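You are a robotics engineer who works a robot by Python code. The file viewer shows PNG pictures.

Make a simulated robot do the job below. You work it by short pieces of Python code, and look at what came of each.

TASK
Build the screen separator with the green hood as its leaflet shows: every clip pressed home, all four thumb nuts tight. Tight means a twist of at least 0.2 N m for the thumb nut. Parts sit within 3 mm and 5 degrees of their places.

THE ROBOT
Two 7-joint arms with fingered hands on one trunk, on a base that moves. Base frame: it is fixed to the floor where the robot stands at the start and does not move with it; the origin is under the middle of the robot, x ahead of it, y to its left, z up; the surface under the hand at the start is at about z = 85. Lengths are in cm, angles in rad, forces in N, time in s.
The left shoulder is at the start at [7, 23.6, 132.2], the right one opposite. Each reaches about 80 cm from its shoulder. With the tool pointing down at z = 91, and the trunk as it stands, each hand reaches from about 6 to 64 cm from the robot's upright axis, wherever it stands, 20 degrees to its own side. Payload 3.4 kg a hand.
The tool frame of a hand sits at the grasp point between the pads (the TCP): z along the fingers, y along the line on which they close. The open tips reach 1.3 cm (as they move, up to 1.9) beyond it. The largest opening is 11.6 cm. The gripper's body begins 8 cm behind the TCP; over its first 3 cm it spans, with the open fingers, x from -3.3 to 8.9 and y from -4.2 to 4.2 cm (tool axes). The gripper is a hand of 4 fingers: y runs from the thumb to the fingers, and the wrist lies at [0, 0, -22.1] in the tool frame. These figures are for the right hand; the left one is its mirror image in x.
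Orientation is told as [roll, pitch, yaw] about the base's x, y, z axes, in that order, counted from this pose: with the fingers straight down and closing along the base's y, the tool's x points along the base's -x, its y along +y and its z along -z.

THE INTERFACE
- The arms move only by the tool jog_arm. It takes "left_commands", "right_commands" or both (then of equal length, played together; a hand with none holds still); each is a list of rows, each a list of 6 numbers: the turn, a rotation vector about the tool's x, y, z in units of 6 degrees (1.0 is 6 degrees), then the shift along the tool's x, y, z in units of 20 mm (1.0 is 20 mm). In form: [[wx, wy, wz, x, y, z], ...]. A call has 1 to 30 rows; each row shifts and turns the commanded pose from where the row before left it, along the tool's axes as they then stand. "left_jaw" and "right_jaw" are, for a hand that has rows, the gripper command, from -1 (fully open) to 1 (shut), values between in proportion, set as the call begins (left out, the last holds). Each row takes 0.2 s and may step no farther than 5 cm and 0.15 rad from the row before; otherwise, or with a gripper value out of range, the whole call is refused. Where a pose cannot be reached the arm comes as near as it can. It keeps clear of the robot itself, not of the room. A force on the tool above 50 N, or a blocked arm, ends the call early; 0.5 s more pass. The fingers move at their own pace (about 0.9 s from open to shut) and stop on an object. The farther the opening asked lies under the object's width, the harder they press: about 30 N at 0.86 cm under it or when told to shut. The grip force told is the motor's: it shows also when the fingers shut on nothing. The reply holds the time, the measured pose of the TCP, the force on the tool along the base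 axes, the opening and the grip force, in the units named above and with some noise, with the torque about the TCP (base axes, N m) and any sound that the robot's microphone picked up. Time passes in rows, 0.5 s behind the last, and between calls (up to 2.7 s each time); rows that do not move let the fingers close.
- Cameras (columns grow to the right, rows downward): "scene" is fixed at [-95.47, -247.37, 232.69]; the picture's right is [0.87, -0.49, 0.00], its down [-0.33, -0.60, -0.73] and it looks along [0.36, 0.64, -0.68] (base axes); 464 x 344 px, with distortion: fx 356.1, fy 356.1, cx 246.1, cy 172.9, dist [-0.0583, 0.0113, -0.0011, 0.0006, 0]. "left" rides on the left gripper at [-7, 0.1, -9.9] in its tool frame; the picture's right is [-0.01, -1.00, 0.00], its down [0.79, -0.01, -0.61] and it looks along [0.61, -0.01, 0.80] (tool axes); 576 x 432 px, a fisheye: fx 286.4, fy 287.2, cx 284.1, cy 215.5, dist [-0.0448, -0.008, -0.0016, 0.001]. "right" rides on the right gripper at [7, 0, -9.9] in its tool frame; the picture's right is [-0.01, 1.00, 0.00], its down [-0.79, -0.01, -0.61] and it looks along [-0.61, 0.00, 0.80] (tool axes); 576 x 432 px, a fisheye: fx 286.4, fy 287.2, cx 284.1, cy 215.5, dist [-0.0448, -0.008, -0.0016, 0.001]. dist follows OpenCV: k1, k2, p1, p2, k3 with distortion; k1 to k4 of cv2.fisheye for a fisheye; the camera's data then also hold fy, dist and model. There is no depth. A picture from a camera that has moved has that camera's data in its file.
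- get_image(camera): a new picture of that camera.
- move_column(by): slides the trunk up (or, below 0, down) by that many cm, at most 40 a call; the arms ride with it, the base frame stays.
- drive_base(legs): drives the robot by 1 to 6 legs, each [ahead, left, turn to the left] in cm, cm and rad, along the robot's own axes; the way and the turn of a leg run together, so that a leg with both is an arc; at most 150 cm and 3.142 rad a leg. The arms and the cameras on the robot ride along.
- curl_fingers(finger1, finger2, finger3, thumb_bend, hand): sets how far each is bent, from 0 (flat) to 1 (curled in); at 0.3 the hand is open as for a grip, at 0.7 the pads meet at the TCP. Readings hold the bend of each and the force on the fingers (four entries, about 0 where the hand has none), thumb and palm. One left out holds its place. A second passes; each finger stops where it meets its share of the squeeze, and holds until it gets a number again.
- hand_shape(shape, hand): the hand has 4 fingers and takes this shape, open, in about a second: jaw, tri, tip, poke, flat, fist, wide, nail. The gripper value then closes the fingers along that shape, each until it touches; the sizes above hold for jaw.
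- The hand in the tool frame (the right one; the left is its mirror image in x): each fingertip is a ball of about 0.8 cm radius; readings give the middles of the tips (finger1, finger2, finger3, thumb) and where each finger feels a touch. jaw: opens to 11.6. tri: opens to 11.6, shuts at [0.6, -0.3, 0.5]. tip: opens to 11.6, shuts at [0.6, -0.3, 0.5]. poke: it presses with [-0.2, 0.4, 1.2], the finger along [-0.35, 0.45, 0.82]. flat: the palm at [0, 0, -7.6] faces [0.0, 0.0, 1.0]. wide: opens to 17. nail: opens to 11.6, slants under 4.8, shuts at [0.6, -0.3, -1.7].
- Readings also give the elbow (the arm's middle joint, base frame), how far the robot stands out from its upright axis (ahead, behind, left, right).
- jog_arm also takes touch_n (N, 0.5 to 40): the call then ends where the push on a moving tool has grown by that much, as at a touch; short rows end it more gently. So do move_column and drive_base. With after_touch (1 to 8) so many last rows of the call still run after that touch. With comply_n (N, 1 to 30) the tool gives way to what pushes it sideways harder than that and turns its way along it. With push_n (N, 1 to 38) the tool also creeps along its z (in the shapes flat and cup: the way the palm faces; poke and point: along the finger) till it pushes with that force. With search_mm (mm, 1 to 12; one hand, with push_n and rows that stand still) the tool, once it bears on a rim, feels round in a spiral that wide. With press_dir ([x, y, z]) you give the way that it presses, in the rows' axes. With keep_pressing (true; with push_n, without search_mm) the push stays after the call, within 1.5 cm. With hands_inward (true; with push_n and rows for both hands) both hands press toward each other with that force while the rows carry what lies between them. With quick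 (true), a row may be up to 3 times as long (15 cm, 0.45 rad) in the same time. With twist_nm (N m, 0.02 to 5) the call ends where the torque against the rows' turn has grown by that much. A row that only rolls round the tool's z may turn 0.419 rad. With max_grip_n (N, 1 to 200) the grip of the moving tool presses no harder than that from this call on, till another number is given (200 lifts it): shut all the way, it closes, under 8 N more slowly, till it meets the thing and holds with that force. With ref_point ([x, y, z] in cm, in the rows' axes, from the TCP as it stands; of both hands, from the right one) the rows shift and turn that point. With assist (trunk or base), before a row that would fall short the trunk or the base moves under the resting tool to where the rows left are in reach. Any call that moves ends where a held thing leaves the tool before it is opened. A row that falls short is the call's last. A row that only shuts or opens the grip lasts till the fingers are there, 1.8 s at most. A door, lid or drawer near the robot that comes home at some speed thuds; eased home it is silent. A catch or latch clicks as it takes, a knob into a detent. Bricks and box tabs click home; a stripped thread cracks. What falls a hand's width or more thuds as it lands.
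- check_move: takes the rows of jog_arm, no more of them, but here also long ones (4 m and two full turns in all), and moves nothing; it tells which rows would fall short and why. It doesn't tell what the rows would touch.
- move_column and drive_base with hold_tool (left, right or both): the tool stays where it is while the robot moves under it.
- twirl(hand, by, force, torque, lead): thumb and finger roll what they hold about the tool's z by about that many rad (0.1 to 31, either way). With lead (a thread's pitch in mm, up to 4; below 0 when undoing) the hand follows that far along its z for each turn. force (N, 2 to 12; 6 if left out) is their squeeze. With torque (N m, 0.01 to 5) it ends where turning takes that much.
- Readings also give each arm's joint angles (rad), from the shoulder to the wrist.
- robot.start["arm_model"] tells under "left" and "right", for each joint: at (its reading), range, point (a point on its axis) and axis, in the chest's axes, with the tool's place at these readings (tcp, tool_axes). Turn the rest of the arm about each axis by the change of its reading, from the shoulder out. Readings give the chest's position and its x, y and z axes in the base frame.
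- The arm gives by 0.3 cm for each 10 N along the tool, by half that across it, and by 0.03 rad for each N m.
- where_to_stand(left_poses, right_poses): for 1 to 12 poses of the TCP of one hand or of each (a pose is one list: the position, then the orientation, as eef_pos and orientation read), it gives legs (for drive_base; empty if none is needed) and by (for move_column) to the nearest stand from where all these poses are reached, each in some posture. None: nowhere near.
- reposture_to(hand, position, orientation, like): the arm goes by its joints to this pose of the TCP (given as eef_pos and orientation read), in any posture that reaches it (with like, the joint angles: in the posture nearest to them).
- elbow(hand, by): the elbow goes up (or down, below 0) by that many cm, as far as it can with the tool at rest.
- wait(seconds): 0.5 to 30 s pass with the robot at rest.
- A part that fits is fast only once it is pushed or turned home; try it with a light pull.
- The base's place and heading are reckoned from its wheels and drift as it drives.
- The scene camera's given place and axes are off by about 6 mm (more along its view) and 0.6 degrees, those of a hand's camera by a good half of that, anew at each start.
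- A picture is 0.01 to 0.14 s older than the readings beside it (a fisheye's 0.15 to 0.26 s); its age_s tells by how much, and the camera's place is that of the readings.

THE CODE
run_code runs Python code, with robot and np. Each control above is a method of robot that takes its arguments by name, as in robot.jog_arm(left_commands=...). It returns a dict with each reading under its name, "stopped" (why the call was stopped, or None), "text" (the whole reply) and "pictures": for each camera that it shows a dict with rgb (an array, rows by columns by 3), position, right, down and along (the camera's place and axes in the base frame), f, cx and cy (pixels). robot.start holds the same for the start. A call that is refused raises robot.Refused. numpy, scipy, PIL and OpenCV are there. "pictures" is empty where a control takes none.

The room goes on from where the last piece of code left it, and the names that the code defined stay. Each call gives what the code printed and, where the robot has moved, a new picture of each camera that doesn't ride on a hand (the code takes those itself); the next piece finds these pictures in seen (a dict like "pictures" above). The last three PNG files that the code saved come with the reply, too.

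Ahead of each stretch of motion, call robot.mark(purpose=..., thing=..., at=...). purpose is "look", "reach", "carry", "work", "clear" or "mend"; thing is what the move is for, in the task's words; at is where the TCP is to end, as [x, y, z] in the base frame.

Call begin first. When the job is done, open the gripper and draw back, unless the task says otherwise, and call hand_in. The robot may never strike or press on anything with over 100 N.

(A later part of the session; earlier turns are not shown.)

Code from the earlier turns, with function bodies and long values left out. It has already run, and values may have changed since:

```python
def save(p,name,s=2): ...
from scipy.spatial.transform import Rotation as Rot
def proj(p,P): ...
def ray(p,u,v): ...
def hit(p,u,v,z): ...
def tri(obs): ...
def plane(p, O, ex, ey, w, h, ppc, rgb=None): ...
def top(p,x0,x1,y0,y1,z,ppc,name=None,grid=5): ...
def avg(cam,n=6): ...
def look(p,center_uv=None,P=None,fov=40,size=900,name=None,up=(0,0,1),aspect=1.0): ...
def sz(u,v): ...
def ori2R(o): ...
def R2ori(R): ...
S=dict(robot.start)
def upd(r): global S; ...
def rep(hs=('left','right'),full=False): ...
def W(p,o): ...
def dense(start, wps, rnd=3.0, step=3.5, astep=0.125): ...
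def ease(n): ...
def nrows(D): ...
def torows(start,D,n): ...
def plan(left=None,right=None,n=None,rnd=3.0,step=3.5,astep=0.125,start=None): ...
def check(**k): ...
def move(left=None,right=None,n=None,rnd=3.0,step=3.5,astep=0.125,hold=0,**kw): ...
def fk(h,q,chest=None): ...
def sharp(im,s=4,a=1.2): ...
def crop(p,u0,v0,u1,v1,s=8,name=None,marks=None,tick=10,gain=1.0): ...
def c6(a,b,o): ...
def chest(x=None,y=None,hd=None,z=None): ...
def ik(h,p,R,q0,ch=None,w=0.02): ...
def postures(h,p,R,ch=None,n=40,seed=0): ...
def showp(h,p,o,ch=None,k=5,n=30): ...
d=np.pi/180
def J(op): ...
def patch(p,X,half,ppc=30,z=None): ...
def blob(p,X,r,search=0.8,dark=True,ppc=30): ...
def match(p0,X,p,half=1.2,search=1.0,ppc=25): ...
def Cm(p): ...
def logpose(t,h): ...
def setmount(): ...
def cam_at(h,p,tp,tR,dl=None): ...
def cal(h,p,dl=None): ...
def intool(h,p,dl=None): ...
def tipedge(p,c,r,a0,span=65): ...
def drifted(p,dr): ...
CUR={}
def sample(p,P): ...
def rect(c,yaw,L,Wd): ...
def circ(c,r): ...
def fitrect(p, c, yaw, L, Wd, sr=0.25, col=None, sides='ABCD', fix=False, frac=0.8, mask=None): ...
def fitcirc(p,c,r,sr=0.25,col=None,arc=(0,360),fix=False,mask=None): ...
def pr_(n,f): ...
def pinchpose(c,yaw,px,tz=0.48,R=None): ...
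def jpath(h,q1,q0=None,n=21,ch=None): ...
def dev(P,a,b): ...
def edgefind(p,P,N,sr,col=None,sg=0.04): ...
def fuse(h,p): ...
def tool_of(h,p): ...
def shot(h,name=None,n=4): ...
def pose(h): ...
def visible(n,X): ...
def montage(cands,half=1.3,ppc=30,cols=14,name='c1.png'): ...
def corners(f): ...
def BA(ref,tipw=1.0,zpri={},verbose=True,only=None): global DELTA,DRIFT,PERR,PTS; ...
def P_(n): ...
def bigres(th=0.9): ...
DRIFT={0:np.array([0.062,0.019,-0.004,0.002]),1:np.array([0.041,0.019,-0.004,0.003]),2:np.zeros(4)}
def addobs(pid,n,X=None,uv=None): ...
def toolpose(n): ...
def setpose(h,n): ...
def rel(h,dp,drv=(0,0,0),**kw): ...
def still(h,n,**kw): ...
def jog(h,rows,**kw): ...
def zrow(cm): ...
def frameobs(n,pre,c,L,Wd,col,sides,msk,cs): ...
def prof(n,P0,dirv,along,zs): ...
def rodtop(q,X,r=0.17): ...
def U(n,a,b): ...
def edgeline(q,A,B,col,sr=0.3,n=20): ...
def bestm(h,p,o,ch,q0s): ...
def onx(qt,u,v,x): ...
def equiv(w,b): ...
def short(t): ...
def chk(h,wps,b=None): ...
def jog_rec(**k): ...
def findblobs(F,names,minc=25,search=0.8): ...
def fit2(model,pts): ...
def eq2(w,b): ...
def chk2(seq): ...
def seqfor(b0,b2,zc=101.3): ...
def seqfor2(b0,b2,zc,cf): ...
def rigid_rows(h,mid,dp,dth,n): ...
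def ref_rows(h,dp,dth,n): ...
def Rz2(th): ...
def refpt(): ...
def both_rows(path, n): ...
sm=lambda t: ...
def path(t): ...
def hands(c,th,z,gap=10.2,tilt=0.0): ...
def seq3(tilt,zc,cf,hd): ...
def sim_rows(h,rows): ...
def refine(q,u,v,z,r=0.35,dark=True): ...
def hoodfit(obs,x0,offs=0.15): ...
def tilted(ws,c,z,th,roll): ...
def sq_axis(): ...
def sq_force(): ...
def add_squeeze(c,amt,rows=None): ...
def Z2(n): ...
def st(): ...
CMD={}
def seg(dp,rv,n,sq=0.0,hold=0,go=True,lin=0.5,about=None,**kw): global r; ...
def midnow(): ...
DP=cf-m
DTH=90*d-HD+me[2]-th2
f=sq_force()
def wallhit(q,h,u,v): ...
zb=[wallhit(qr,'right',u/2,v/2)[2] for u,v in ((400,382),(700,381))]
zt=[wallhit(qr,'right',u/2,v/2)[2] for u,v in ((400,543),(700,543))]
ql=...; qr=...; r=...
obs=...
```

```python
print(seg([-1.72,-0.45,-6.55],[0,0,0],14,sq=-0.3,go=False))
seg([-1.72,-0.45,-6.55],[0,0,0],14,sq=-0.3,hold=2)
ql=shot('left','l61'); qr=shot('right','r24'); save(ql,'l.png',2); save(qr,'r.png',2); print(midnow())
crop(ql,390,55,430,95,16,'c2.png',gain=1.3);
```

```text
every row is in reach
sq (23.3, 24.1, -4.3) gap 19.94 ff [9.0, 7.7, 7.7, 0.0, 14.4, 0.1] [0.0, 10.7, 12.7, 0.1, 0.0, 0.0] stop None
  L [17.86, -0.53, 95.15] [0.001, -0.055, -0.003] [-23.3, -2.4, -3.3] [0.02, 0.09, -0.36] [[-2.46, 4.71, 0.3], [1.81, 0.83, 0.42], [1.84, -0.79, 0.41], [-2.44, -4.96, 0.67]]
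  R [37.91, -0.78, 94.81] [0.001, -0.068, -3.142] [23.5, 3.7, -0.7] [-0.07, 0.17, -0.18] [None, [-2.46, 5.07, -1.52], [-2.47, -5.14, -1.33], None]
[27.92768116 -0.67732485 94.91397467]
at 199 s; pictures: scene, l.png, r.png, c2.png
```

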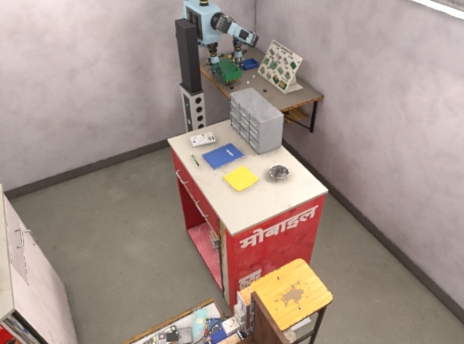

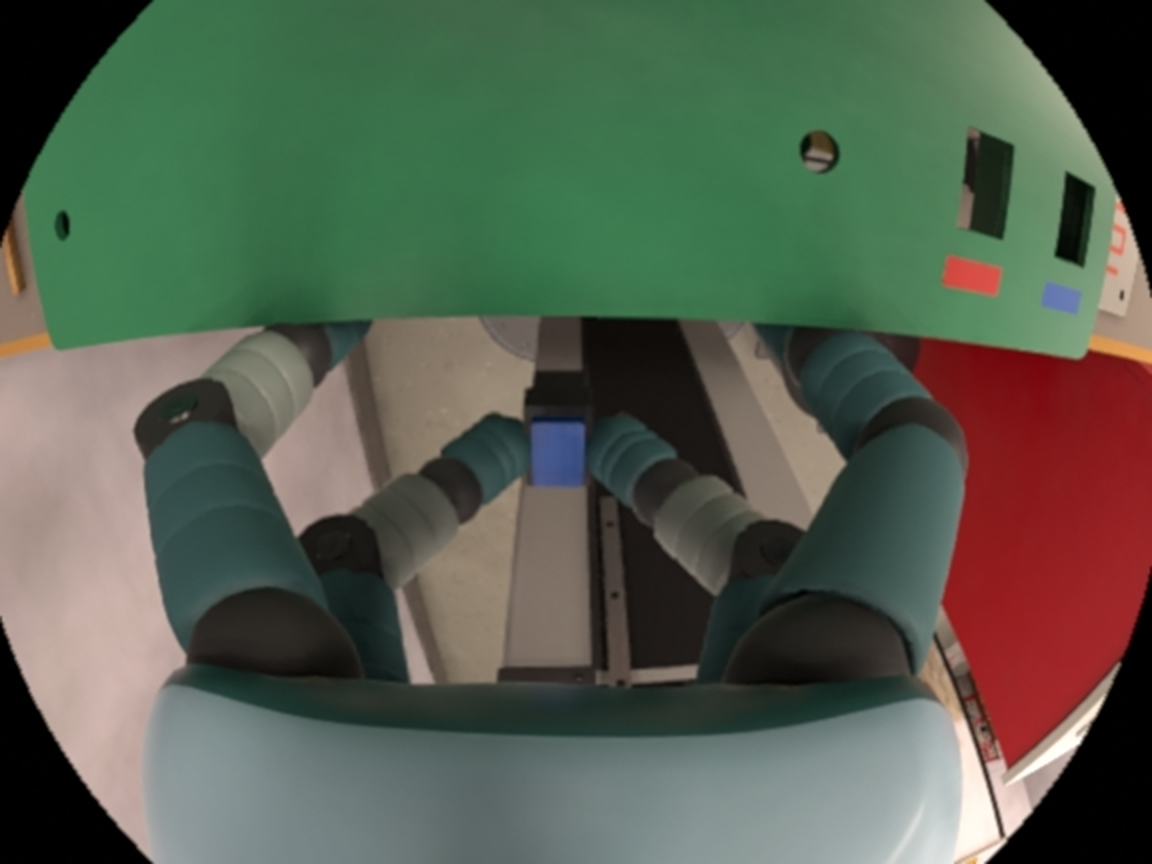

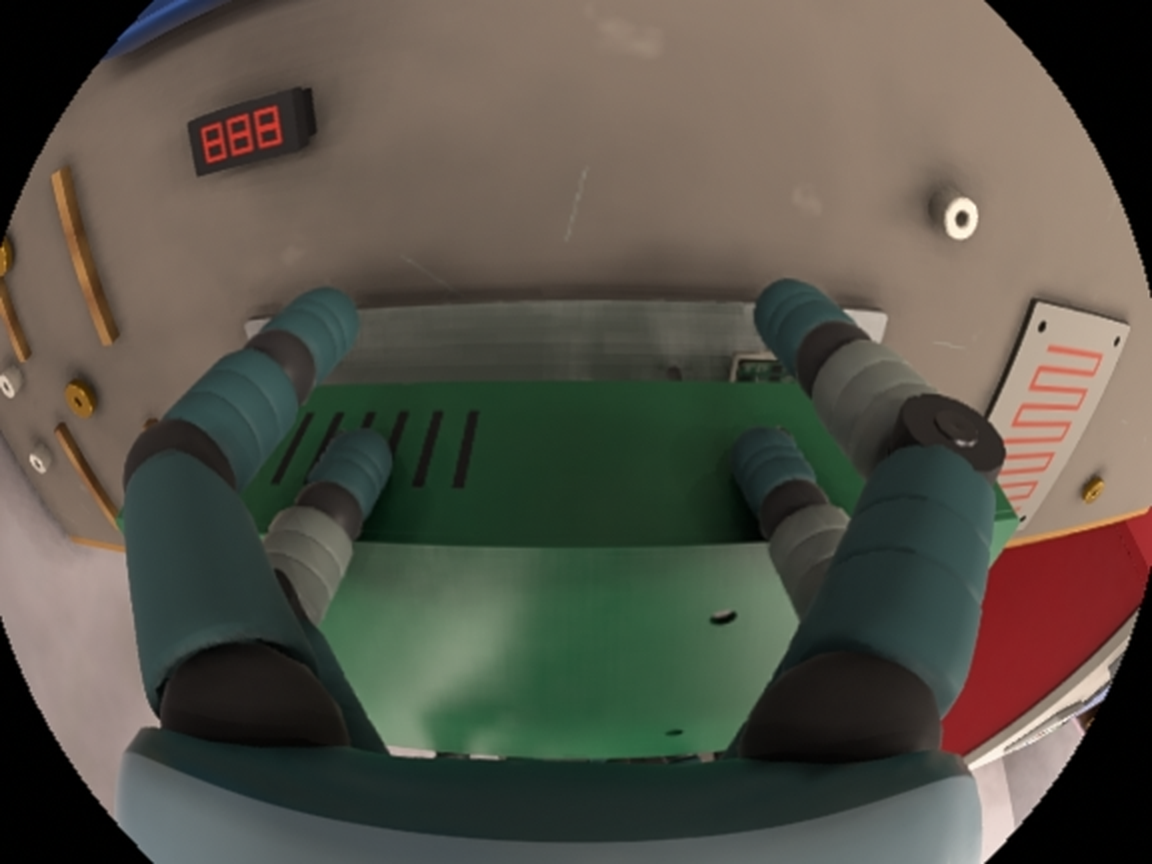

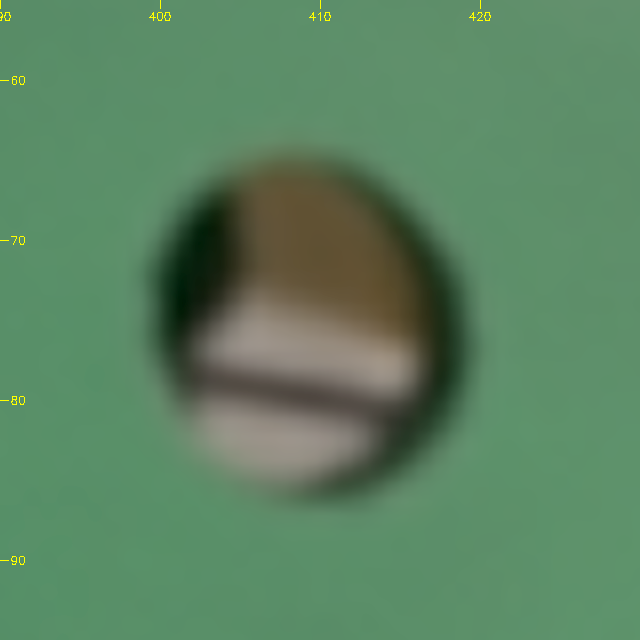

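```python
zh=96.55
print('holeB',hit(ql,409.3,75.4,zh).round(2),'holeD',hit(ql,*refine(ql,62,225,zh),zh).round(2))
for uv in ((405.0,69),(404.3,73.5),(401.5,76.5)): print(hit(ql,*uv,95.6).round(2))
crop(ql,385,50,430,95,16,'c2.png',gain=1.6,marks=[circ(np.array([23.61,-4.92,95.6]),0.25),circ(hit(ql,409.3,75.4,zh),0.35)])
crop(qr,115,150,145,180,20,'c1.png',gain=1.3); crop(qr,425,145,455,175,20,'c3.png',gain=1.3)
print('plate corners',hit(qr,246/2,321/2,85.95).round(2),hit(qr,887/2,313/2,85.95).round(2),'rodA',hit(qr,674/2,374/2,85.95).round(2))
for nm,pts in (('bottom',((400,382),(700,381))),('top',((400,543),(700,545))),('end',((1017,520),(118,520)))):
    print(nm,[wallhit(qr,'right',u/2-.25,v/2-.25).round(2) for u,v in pts])
print('holeA',hit(qr,361.3,308.5,96.4).round(2))
```

```text
holeB [23.55 -4.87 96.55] holeD [23.55 10.61 96.55]
[23.71 -5.11 95.6 ]
[23.53 -5.09 95.6 ]
[23.4  -4.99 95.6 ]
plate corners [35.43 11.92 85.95] [ 35.54 -13.67  85.95] rodA [32.33 -5.08 85.95]
bottom [array([35.45,  3.94, 90.52]), array([35.45, -4.83, 90.62])]
top [array([35.45,  2.63, 96.4 ]), array([35.45, -3.84, 96.46])]
end [array([ 35.46, -13.39,  96.6 ]), array([35.44, 11.77, 96.43])]
holeA [32.11 -5.07 96.4 ]
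at 199 s; pictures: c2.png, c1.png, c3.png
```

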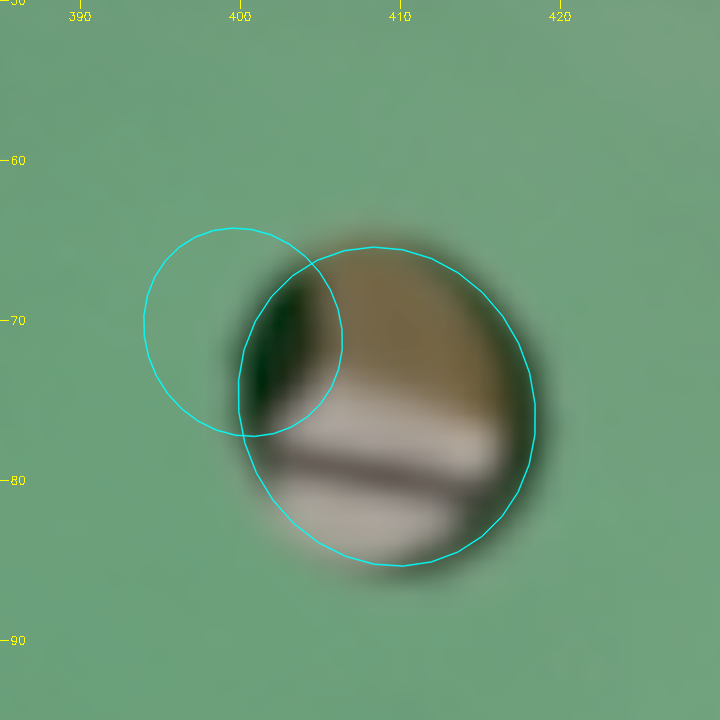

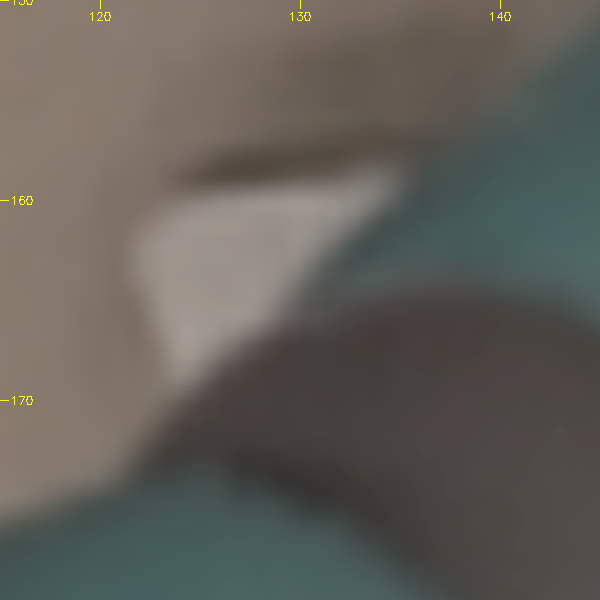

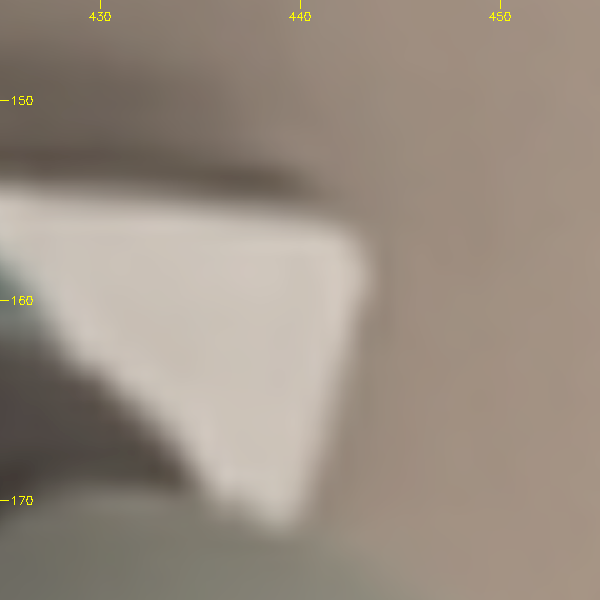

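```python
seg([0.06,0,-1.6],[0,0,0.1*d],7,lin=1.0,hold=0,touch_n=5)
ql=shot('left','l62'); save(ql,'l.png',2); print(midnow())
```

```text
sq (21.2, 21.1, -5.2) gap 20.0 ff [8.6, 7.7, 7.7, 0.1, 12.9, 0.0] [0.1, 10.3, 11.1, 0.1, 0.0, 0.0] stop None
  L [18.03, -0.51, 93.57] [0.002, -0.055, -0.003] [-21.3, -2.5, -3.7] [0.03, 0.1, -0.3] [[-2.4, 4.73, 0.33], [1.91, 0.75, 0.36], [1.88, -0.81, 0.43], [-2.49, -4.96, 0.71]]
  R [37.99, -0.6, 93.14] [0.001, -0.067, -3.139] [21.1, 1.9, -1.5] [-0.04, 0.13, -0.07] [None, [-2.48, 5.06, -1.45], [-2.46, -5.12, -1.48], None]
[28.05417357 -0.61537724 93.28478653]
at 201 s; pictures: scene, l.png
```

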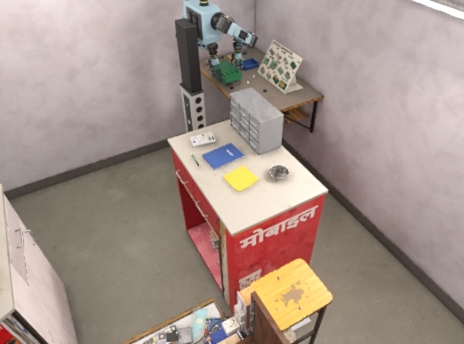

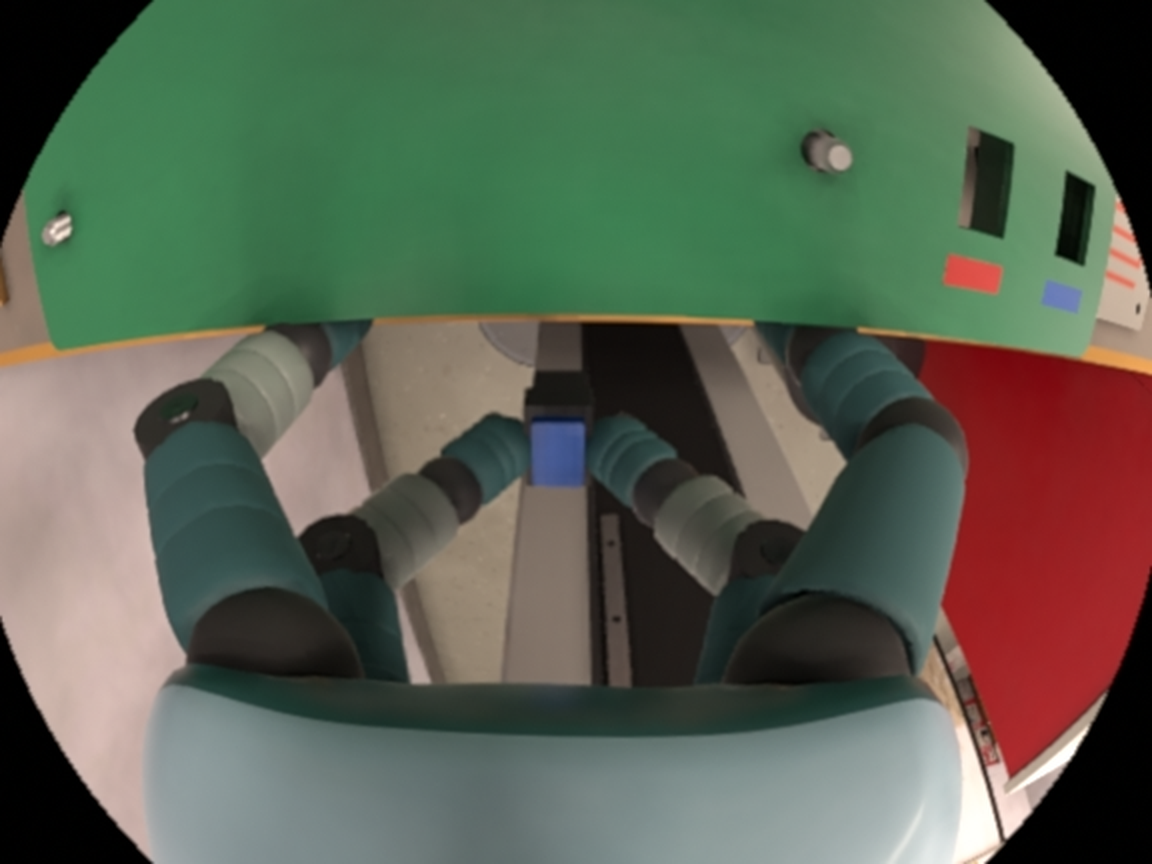

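```python
seg([0,0,-3.5],[0,0,0],9,lin=0.7,sq=0.3,hold=2)
print(r.get('heard'), midnow())
ql=shot('left','l63'); qr=shot('right','r25'); save(ql,'l.png',2); save(qr,'r.png',2)
```

```text
sq (26.3, 27.2, 15.7) gap 19.93 ff [10.3, 7.7, 7.7, 0.0, 16.1, 0.0] [0.0, 11.9, 15.1, 0.0, 0.1, 0.0] stop None
  L [17.91, -0.65, 90.22] [0.002, -0.06, -0.001] [-26.4, 0.1, 3.8] [0.03, -0.13, -0.28] [[-2.31, 4.78, 0.29], [1.86, 0.74, 0.39], [1.88, -0.83, 0.37], [-2.47, -4.9, 0.58]]
  R [37.85, -0.54, 90.15] [-0.005, -0.07, -3.135] [27.4, 0.4, 12.2] [0.05, 0.35, -0.15] [None, [-2.41, 4.87, 0.38], [-2.45, -4.82, 0.48], None]
None [27.90577468 -0.6277751  90.15770993]
at 203 s; pictures: scene, l.png, r.png
```

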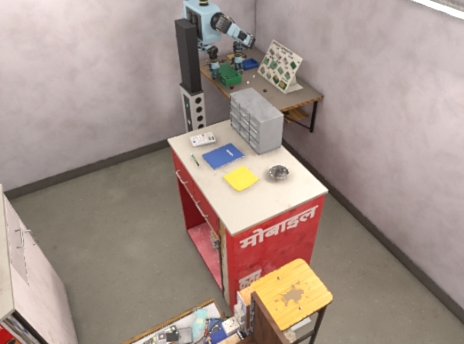

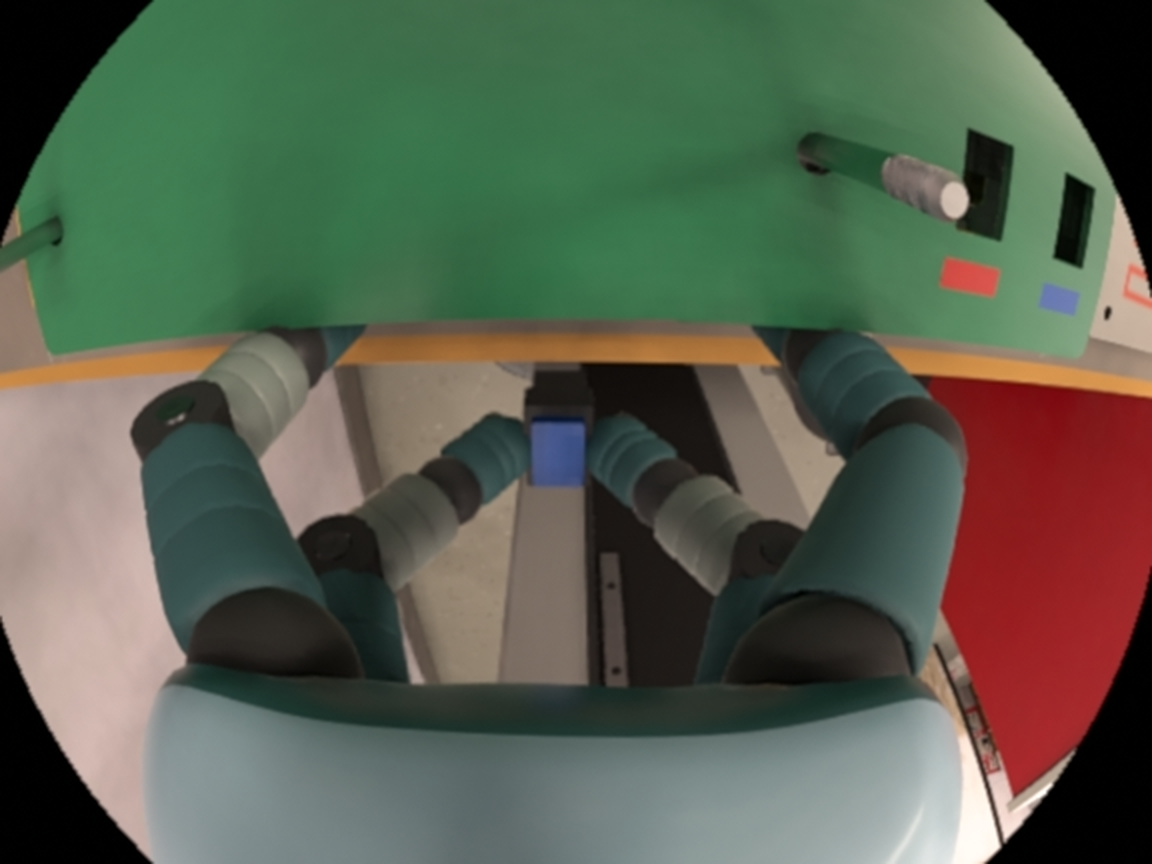

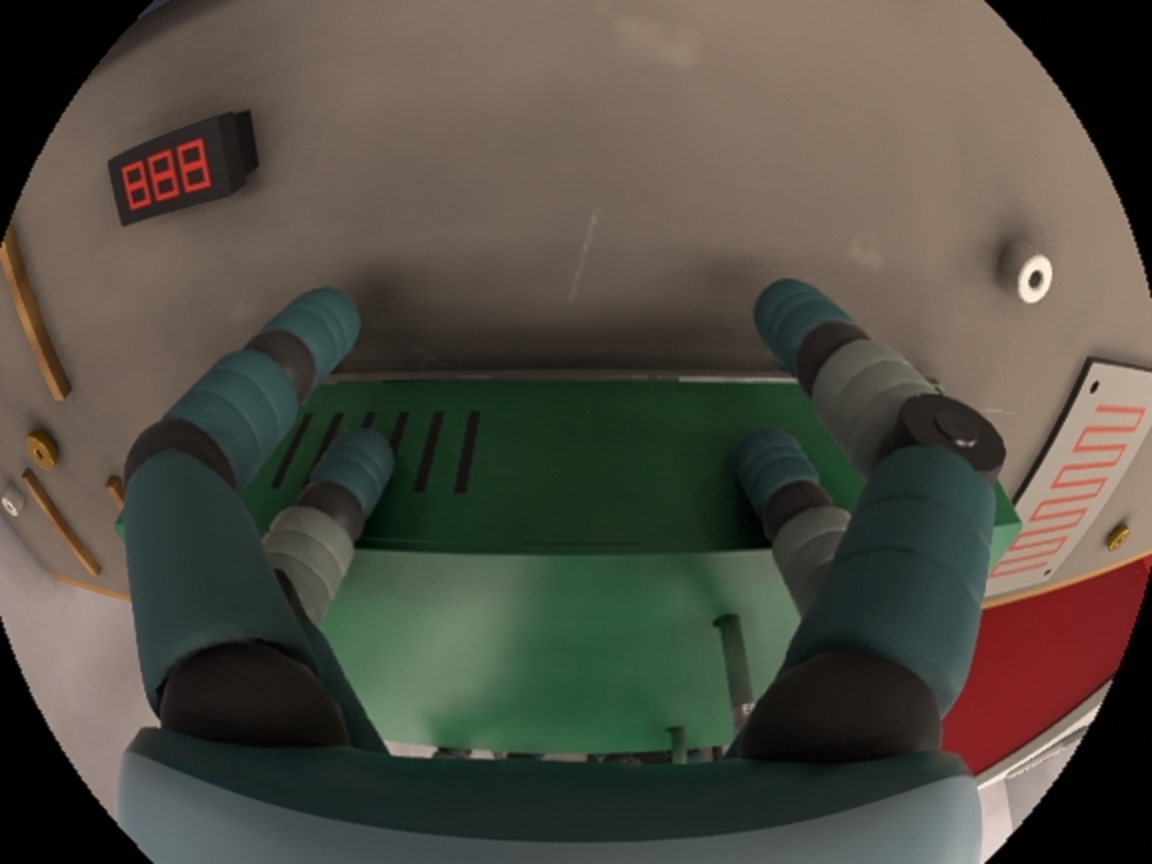

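```python
crop(qr,150,175,420,205,4,'c1.png',gain=1.6)
print([wallhit(qr,'right',u/2-.25,v/2-.25).round(2) for u,v in ((400,381),(700,383),(400,551),(700,554))])
q23,q24,q25=P_('r23'),P_('r24'),P_('r25')
# display top corners
C23=[(288,124),(378,103),(381,144),(294,163)];C24=[(188,123),(290,91),(299,148),(198,175)];C25=[(108,162),(217,119),(228,196),(123,224)]
for i in range(4):
    print(tri([(q23,C23[i][0]/2-.25,C23[i][1]/2-.25),(q24,C24[i][0]/2-.25,C24[i][1]/2-.25),(q25,C25[i][0]/2-.25,C25[i][1]/2-.25)]))
crop(q25,45,45,140,120,10,'c2.png',gain=1.8)
crop(P_('r21'),222,32,272,82,16,'c3.png',gain=1.3);
```

```text
[array([35.4 ,  4.21, 85.86]), array([35.45, -4.55, 86.06]), array([35.4 ,  2.81, 91.99]), array([35.44, -3.58, 92.04])]
(array([44.136582  , 11.77622334, 86.9050631 ]), [array([ 0.4, -0.9]), array([-0.9,  0.8]), array([0.5, 0.4])])
(array([44.20352002,  7.42404388, 86.97017719]), [array([0.2, 0.2]), array([-0.7,  0. ]), array([ 0.5, -0.4])])
(array([42.23327668,  7.39630556, 87.09795835]), [array([0.9, 1.3]), array([-1.8,  0. ]), array([ 0.7, -2.2])])
(array([42.10131488, 11.86333253, 86.76750092]), [array([ 0.4, -0.1]), array([-1. ,  0.3]), array([ 0.6, -0.2])])
at 203 s; pictures: c1.png, c2.png, c3.png
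```

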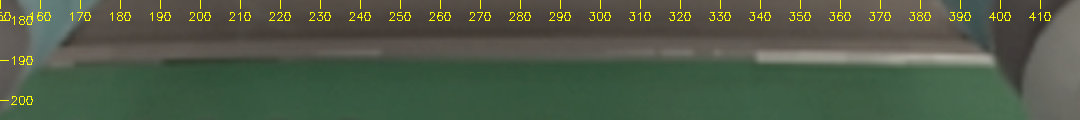

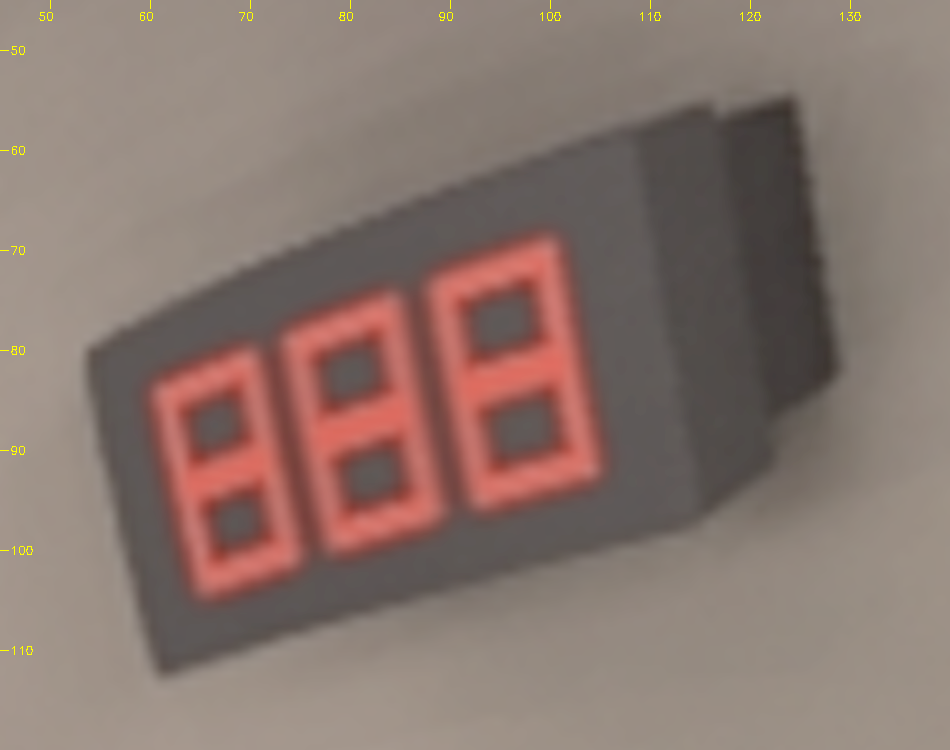

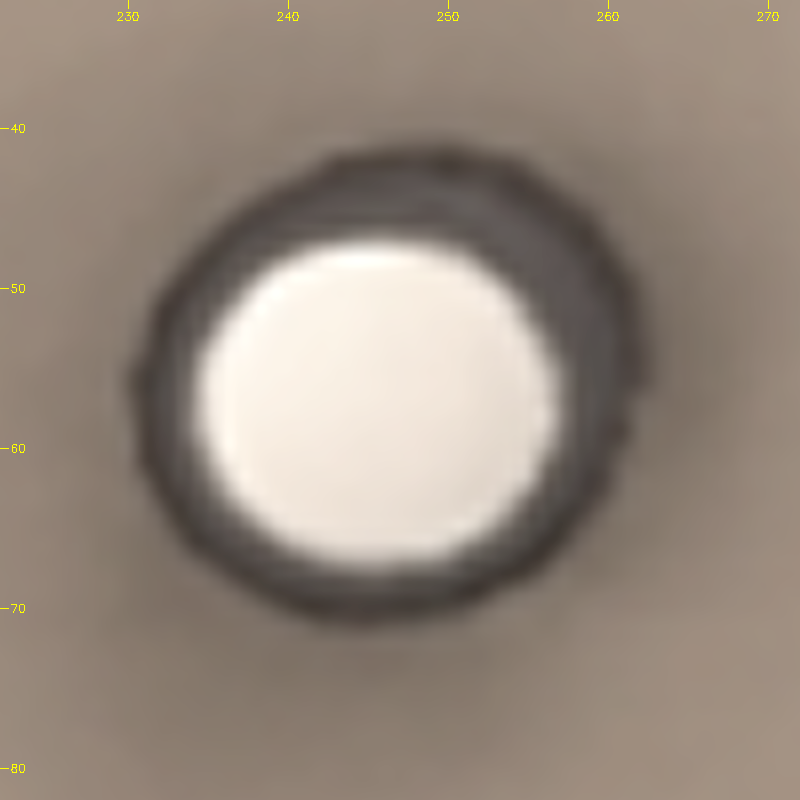

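```python
def zline(q,uv,xy):
    dr=ray(q,*uv); t=((np.array(xy)-q['position'][:2])@dr[:2])/(dr[:2]@dr[:2]); return q['position']+t*dr
for zt in (86.8,86.9,87.0):
    T=[hit(q25,*uv,zt) for uv in ((108.5,58.3),(114.5,97.5),(60.8,112.8),(53.6,80.0))]
    print(zt,np.round(T,2)[:,:2].tolist(),'bezel bottom z',zline(q25,(116.3,55.3),T[0][:2])[2].round(2),zline(q25,(122.3,91.2),T[1][:2])[2].round(2))
print('body bottom',hit(q25,124.5,54.3,85.05).round(2),hit(q25,129,82.5,85.05).round(2))
q21=P_('r21'); print('knob',hit(q21,245.5,57,86.9).round(2), fitcirc(q21,hit(q21,245.5,57,86.9),1.0,col=np.array([1,1,1.])))
q17=P_('r17'); crop(qr,320,300,400,390,10,'c1.png',gain=1.3)
dc=np.array([43.17,9.6,86.9]); dyaw=91*d
```

```text
86.8 [[44.23, 7.55], [42.06, 7.62], [42.06, 11.96], [44.21, 11.92]] bezel bottom z 86.03 85.91
86.9 [[44.23, 7.48], [42.08, 7.55], [42.08, 11.85], [44.22, 11.82]] bezel bottom z 86.14 86.02
87.0 [[44.24, 7.41], [42.11, 7.49], [42.1, 11.75], [44.23, 11.71]] bezel bottom z 86.25 86.13
body bottom [44.06  7.63 85.05] [42.33  7.63 85.05]
knob [ 44.91 -34.73  86.9 ] {'c': array([ 44.90228115, -34.71758722,  86.9       ]), 'r': np.float64(0.9021869762552933), 'err': np.float64(0.009394983521030298)}
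at 203 s; pictures: c1.png
```

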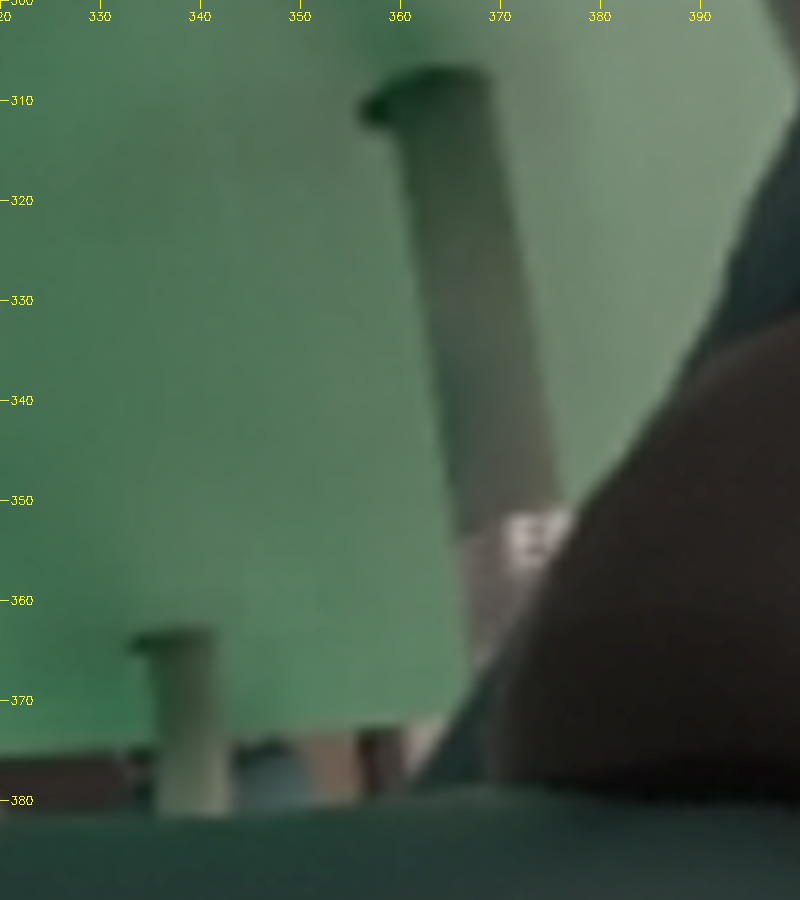

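```python
for h in CMD: print(h,CMD[h][0].round(2),np.round(R2ori(CMD[h][1]),3)); CUR[h]=(CMD[h][0].copy(),CMD[h][1].copy(),S['time'])
dc=np.array([43.15,9.68,86.65]); dyaw=90.7*d
Pd=pinchpose(dc+[0,0,7.5],dyaw,-1.9,0.45); print(Pd[0])
wr=[W([40.6,-0.4,90.8],[0,-0.03,180*d]),W([42,3,94.3],[0,0,160*d]),Pd]
wl=[W([16.0,-0.7,90.6],[0,-0.02,0]),W([15.8,-4,92.5],[0,0,0])]
c=plan(left=wl,right=wr,rnd=1.5,step=2.5)
print(len(c['left_commands']),robot.check_move(**c)['text'].split('\nleft fing')[0])
print(sim_rows('left',c['left_commands']).round(1).tolist()); print(sim_rows('right',c['right_commands']).round(1).tolist())
```

```text
left [19.12 -0.84 89.99] [ 0.002 -0.068  0.014]
right [37.03 -0.54 89.85] [-0.003 -0.073 -3.129]
[43.1732123  7.7801418 94.6      ]
16 every row is in reach
[[18.9, -0.8, 90.0], [18.4, -0.8, 90.1], [17.9, -0.8, 90.2], [17.5, -0.8, 90.3], [17.0, -0.8, 90.4], [16.6, -0.8, 90.5], [16.2, -0.9, 90.7], [16.1, -1.1, 90.8], [16.0, -1.5, 91.0], [15.9, -1.9, 91.3], [15.9, -2.3, 91.5], [15.9, -2.7, 91.7], [15.9, -3.1, 92.0], [15.8, -3.5, 92.2], [15.8, -3.8, 92.4], [15.8, -4.0, 92.5]]
[[38.3, -0.5, 90.2], [40.4, -0.3, 90.8], [41.1, 0.7, 91.9], [41.5, 1.9, 93.1], [42.0, 2.9, 94.2], [42.1, 3.5, 94.3], [42.2, 3.9, 94.4], [42.3, 4.4, 94.4], [42.5, 4.9, 94.4], [42.6, 5.3, 94.4], [42.7, 5.8, 94.5], [42.8, 6.3, 94.5], [42.9, 6.7, 94.5], [43.0, 7.2, 94.6], [43.1, 7.6, 94.6], [43.2, 7.8, 94.6]]
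at 203 s; pictures: scene
```

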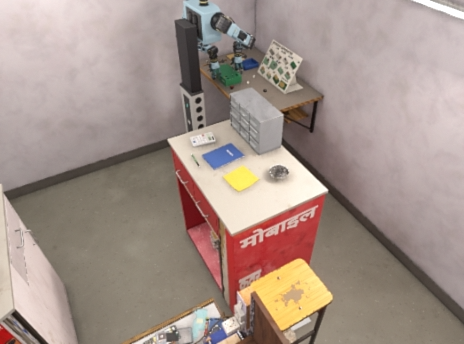

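```python
robot.mark(purpose='clear',thing='green hood',at=[39.2,-0.5,90.4])
seg([0,0,0.45],[0,0,0],3,sq=-4.4,lin=1.0)
robot.mark(purpose='reach',thing='display',at=[43.17,7.78,87.1])
wr=[W([41,0.3,91.8],[0,-0.02,180*d]),W([42,3,94.3],[0,0,160*d]),Pd]
wl=[W([15.8,-4,92.5],[0,0,0])]
r=move(left=wl,right=wr,rnd=1.5,step=2.5,right_jaw=1-3.7/8.5); rep()
if not r['stopped']:
    r=upd(robot.move_column(by=-5.0,hold_tool='left')); rep()
qr=shot('right','r26'); save(qr,'r.png',2); ql=shot('left','l64'); save(ql,'l.png',2)
```

```text
sq (0.2, -0.3, -0.9) gap 22.38 ff [0.0, 7.7, 7.7, 0.0, 0.0, 0.0] [0.1, 0.1, 0.0, 0.0, 0.0, 0.0] stop None
  L [16.85, -0.59, 90.62] [0.001, -0.069, 0.013] [-0.2, -0.3, -0.4] [0.0, 0.01, -0.04] [None, [1.98, 0.82, 0.35], [1.91, -0.89, 0.42], None]
  R [39.2, -0.49, 89.9] [-0.002, -0.07, -3.131] [-0.3, 0.1, -0.5] [0.0, 0.01, -0.02] None
t 209.0 stopped: None base [4.13, -7.31, 0.06] chest z 143.26 out [46.2, 26.3, 37.2, 30.1]
left [15.76, -3.77, 92.43] [0.005, -0.002, -0.001] F [-0.5, -0.5, -0.8] M [0.0, -0.02, 0.02] open 7.86 grip 7.9 
   q [-0.319, 0.351, -1.127, 2.011, -0.148, -1.566, 2.663] elb [1.99, 23.05, 117.61] ff [0.0, 7.8, 7.7, 0.1, 0.1, 0.0]
right [43.19, 7.65, 94.65] [0.007, 0.003, 1.586] F [-0.1, 0.1, 0.9] M [0.01, -0.01, -0.02] open 3.67 grip 0.0 
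   q [0.937, -0.312, -1.649, 0.764, -2.094, 1.243, 1.232] elb [31.99, -18.24, 128.13] ff [0.1, 0.0, 0.1, 0.1, 0.1, 0.0]
  > left_touch: [-, [1.87, 0.85, 0.38], [1.86, -0.79, 0.42], -]
  > left joints allow a turn about the tool's z of: [6.283, -0.873]
  > right joints allow a turn about the tool's z of: [0.524, -4.189]
  > stops so far: 3, the hardest at 53 N
t 210.7 stopped: None base [4.13, -7.31, 0.06] chest z 138.25 out [46.2, 26.3, 37.4, 30.1]
left [15.89, -3.86, 92.49] [0.005, -0.002, -0.001] F [-0.7, 0.4, -0.7] M [0.0, 0.01, 0.0] open 7.86 grip 8.2 
   q [-0.323, 0.353, -1.15, 2.18, -0.162, -1.731, 2.656] elb [1.99, 23.2, 112.26] ff [0.0, 7.7, 7.7, 0.1, 0.0, 0.0]
right [43.16, 7.77, 89.87] [0.005, 0.002, 1.589] F [-0.6, 0.7, 0.0] M [0.02, 0.03, -0.01] open 3.67 grip 0.1 
   q [0.946, -0.309, -1.663, 0.771, -2.08, 1.241, 1.237] elb [31.94, -18.36, 123.32] ff [0.0, 0.0, 0.0, 0.0, 0.0, 0.0]
  > left_touch: [-, [1.9, 0.82, 0.37], [1.89, -0.78, 0.41], -]
  > stops so far: 3, the hardest at 53 N
at 211 s; pictures: scene, r.png, l.png
```

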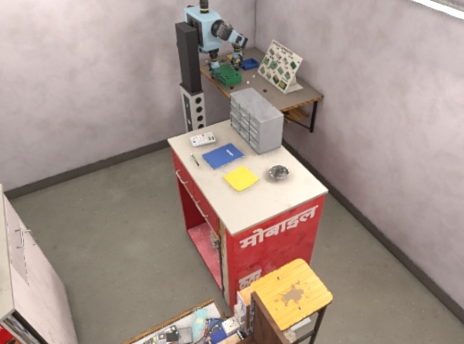

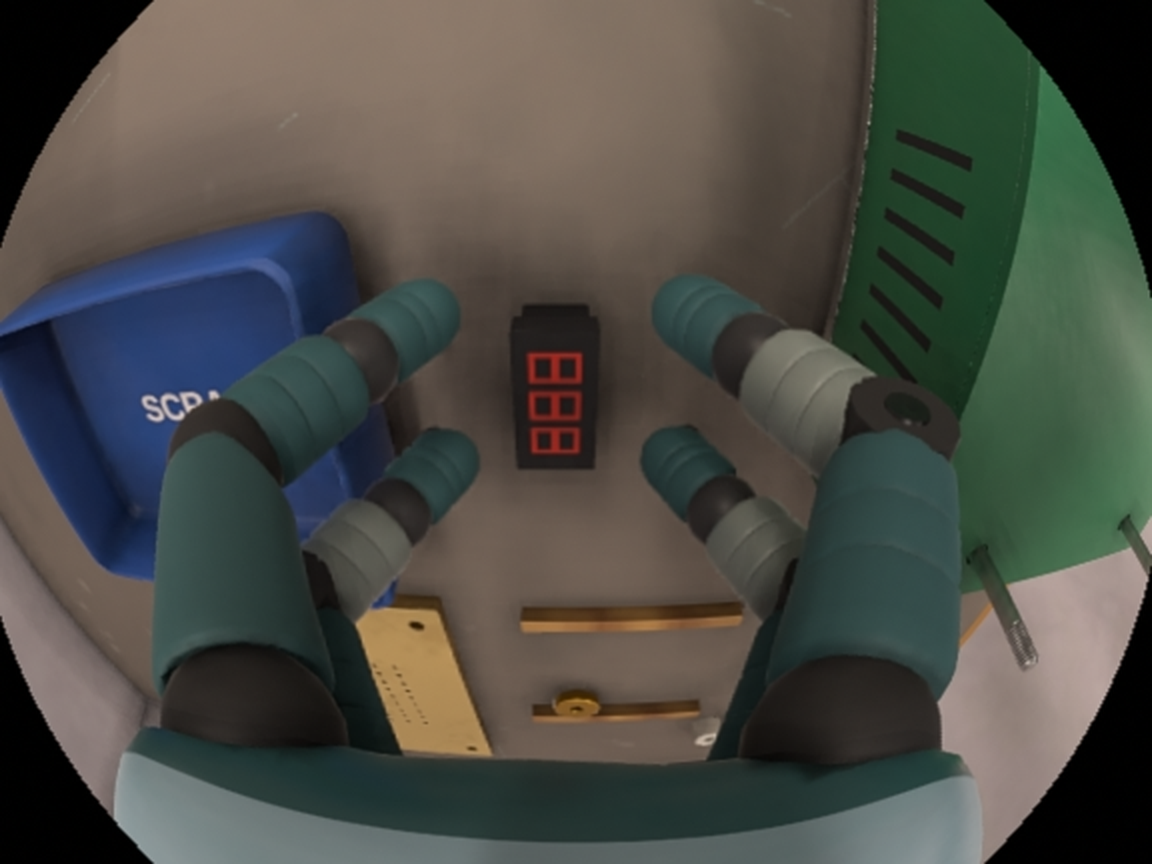

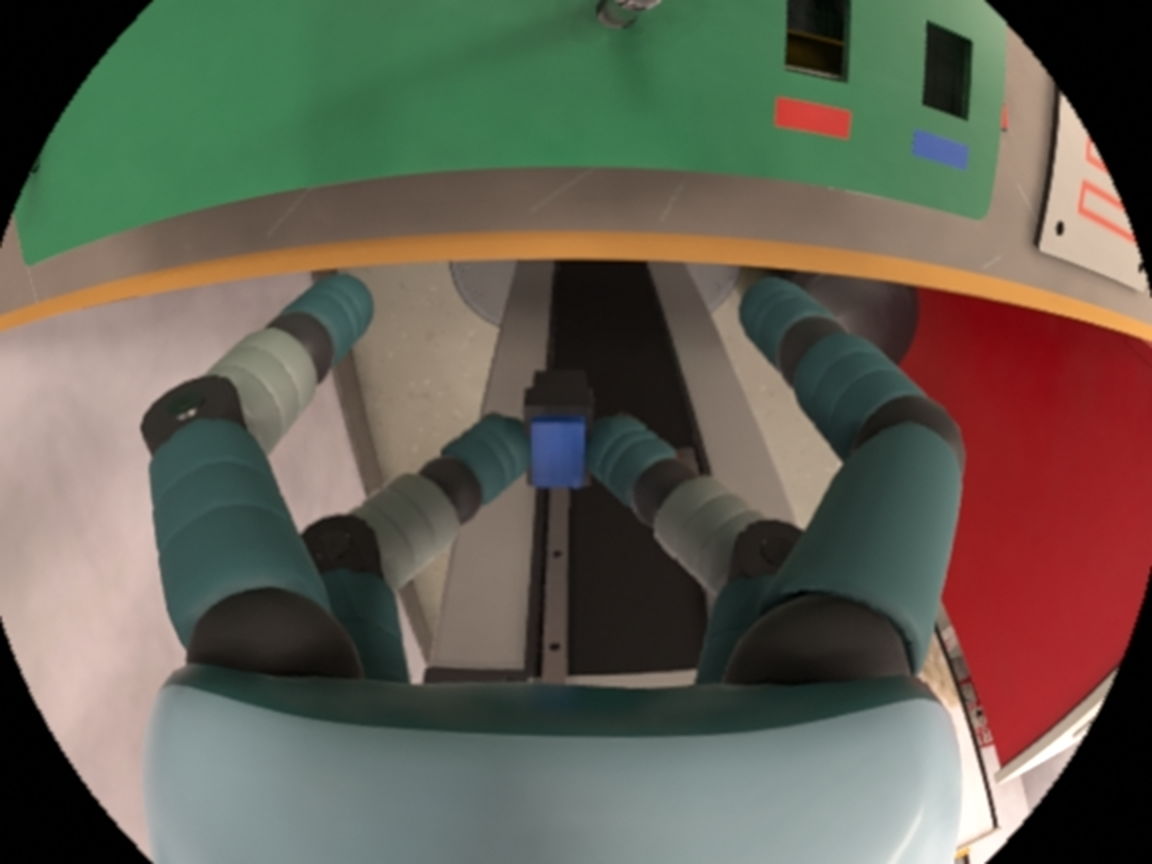

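```python
crop(qr,245,145,310,240,9,'c1.png',gain=1.8)
f=fitrect(qr,[43.15,9.68,86.87],90.7*d,4.3,2.15,sr=0.25,col=np.array([-1,-1,-1.]),sides='ACD',fix=False); pr_('disp',f)
pd_=[hit(qr,*uv,86.87).round(2) for uv in ((527/2,353/2),(581/2,353/2),(579/2,455/2),(531/2,455/2))]; print(pd_,np.mean(pd_,0))
print(pose('right')[0],S['right_fingertips'])
print(chk('right',[pinchpose([43.15,9.68,86.67],90.7*d,-1.9,0.45)]))
```

```text
disp {'c': [43.189, 9.786, 86.87], 'yaw': 90.01, 'L': 4.3, 'W': 2.221, 'err': 0.001}
[array([43.86,  8.17, 86.87]), array([42.52,  8.17, 86.87]), array([42.51, 11.43, 86.87]), array([43.85, 11.44, 86.87])] [43.185   9.8025 86.87  ]
[43.10016818  7.71341982 89.81388739] [[1.93, 2.58, 0.64], [-1.93, 2.65, 0.49], [-1.89, -2.65, 0.5], [1.88, -2.61, 0.53]]
 row 1 (row 1: the arm would meet the robot's body; short by 2.4 cm and 0.0 rad; the last pose is in reach with the trunk moved by -10.0 cm; with assi
at 211 s; pictures: scene, c1.png
```

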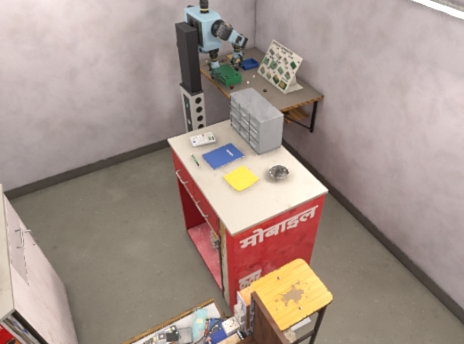

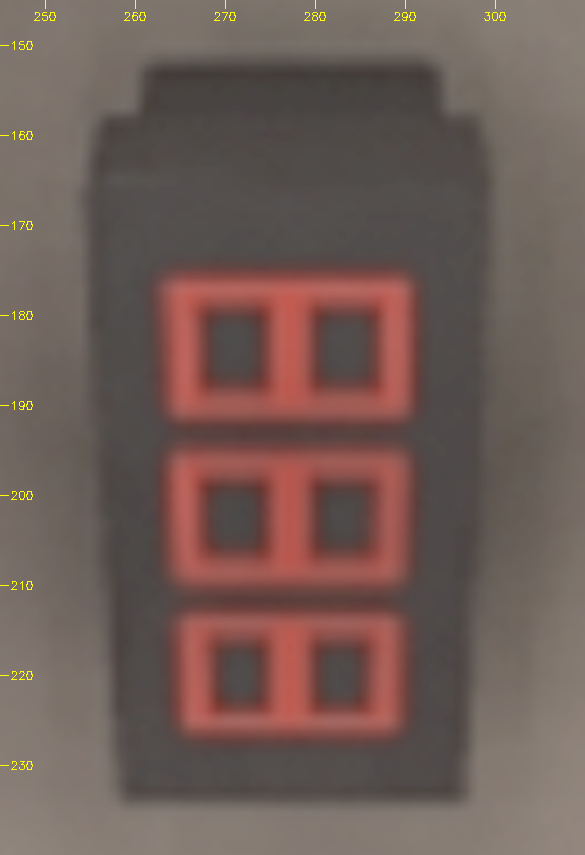

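```python
r=upd(robot.move_column(by=-2.75,hold_tool='left')); rep(['right'])
qr=shot('right','r27'); print(pose('right')[0])
if abs(pose('right')[0][2]-87.1)<0.2:
    r=upd(robot.curl_fingers(hand='right',finger2=0.75,finger3=0.75)); rep(['right'])
qr=shot('right','r28'); save(qr,'r.png',2); print(S['right_fingertips'])
```

```text
t 211.7 stopped: None base [4.13, -7.31, 0.06] chest z 135.64 out [46.2, 26.3, 37.3, 30.1]
right [43.17, 7.77, 87.09] [0.005, 0.002, 1.589] F [0.2, 0.6, 0.9] M [0.03, 0.02, -0.01] open 3.67 grip 0.1 
   q [0.941, -0.316, -1.665, 0.756, -2.079, 1.234, 1.23] elb [31.9, -18.21, 121.16] ff [0.0, 0.1, 0.0, 0.0, 0.0, 0.0]
  > left_touch: [-, [1.91, 0.79, 0.32], [1.89, -0.82, 0.42], -]
  > stops so far: 3, the hardest at 53 N
[43.13908009  7.74261553 87.02479926]
t 212.6 stopped: None base [4.13, -7.31, 0.06] chest z 135.65 out [46.1, 26.3, 37.3, 30.1]
right [43.16, 7.78, 87.06] [0.005, 0.002, 1.589] F [0.3, -0.5, 0.3] M [0.0, -0.03, 0.01] open 3.75 grip 8.4 
   q [0.941, -0.316, -1.665, 0.754, -2.079, 1.232, 1.229] elb [31.78, -18.38, 120.64] ff [0.0, 8.5, 8.6, 0.0, 0.0, 0.0]
  > left_touch: [-, [1.92, 0.76, 0.36], [1.89, -0.77, 0.48], -]
  > right_touch: [-, [-1.95, 0.98, 0.5], [-1.87, -1.14, 0.39], -]
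  > stops so far: 3, the hardest at 53 N
[[1.93, 2.58, 0.64], [-1.91, 1.57, 0.37], [-1.82, -1.7, 0.45], [1.88, -2.61, 0.53]]
at 213 s; pictures: scene, r.png
```

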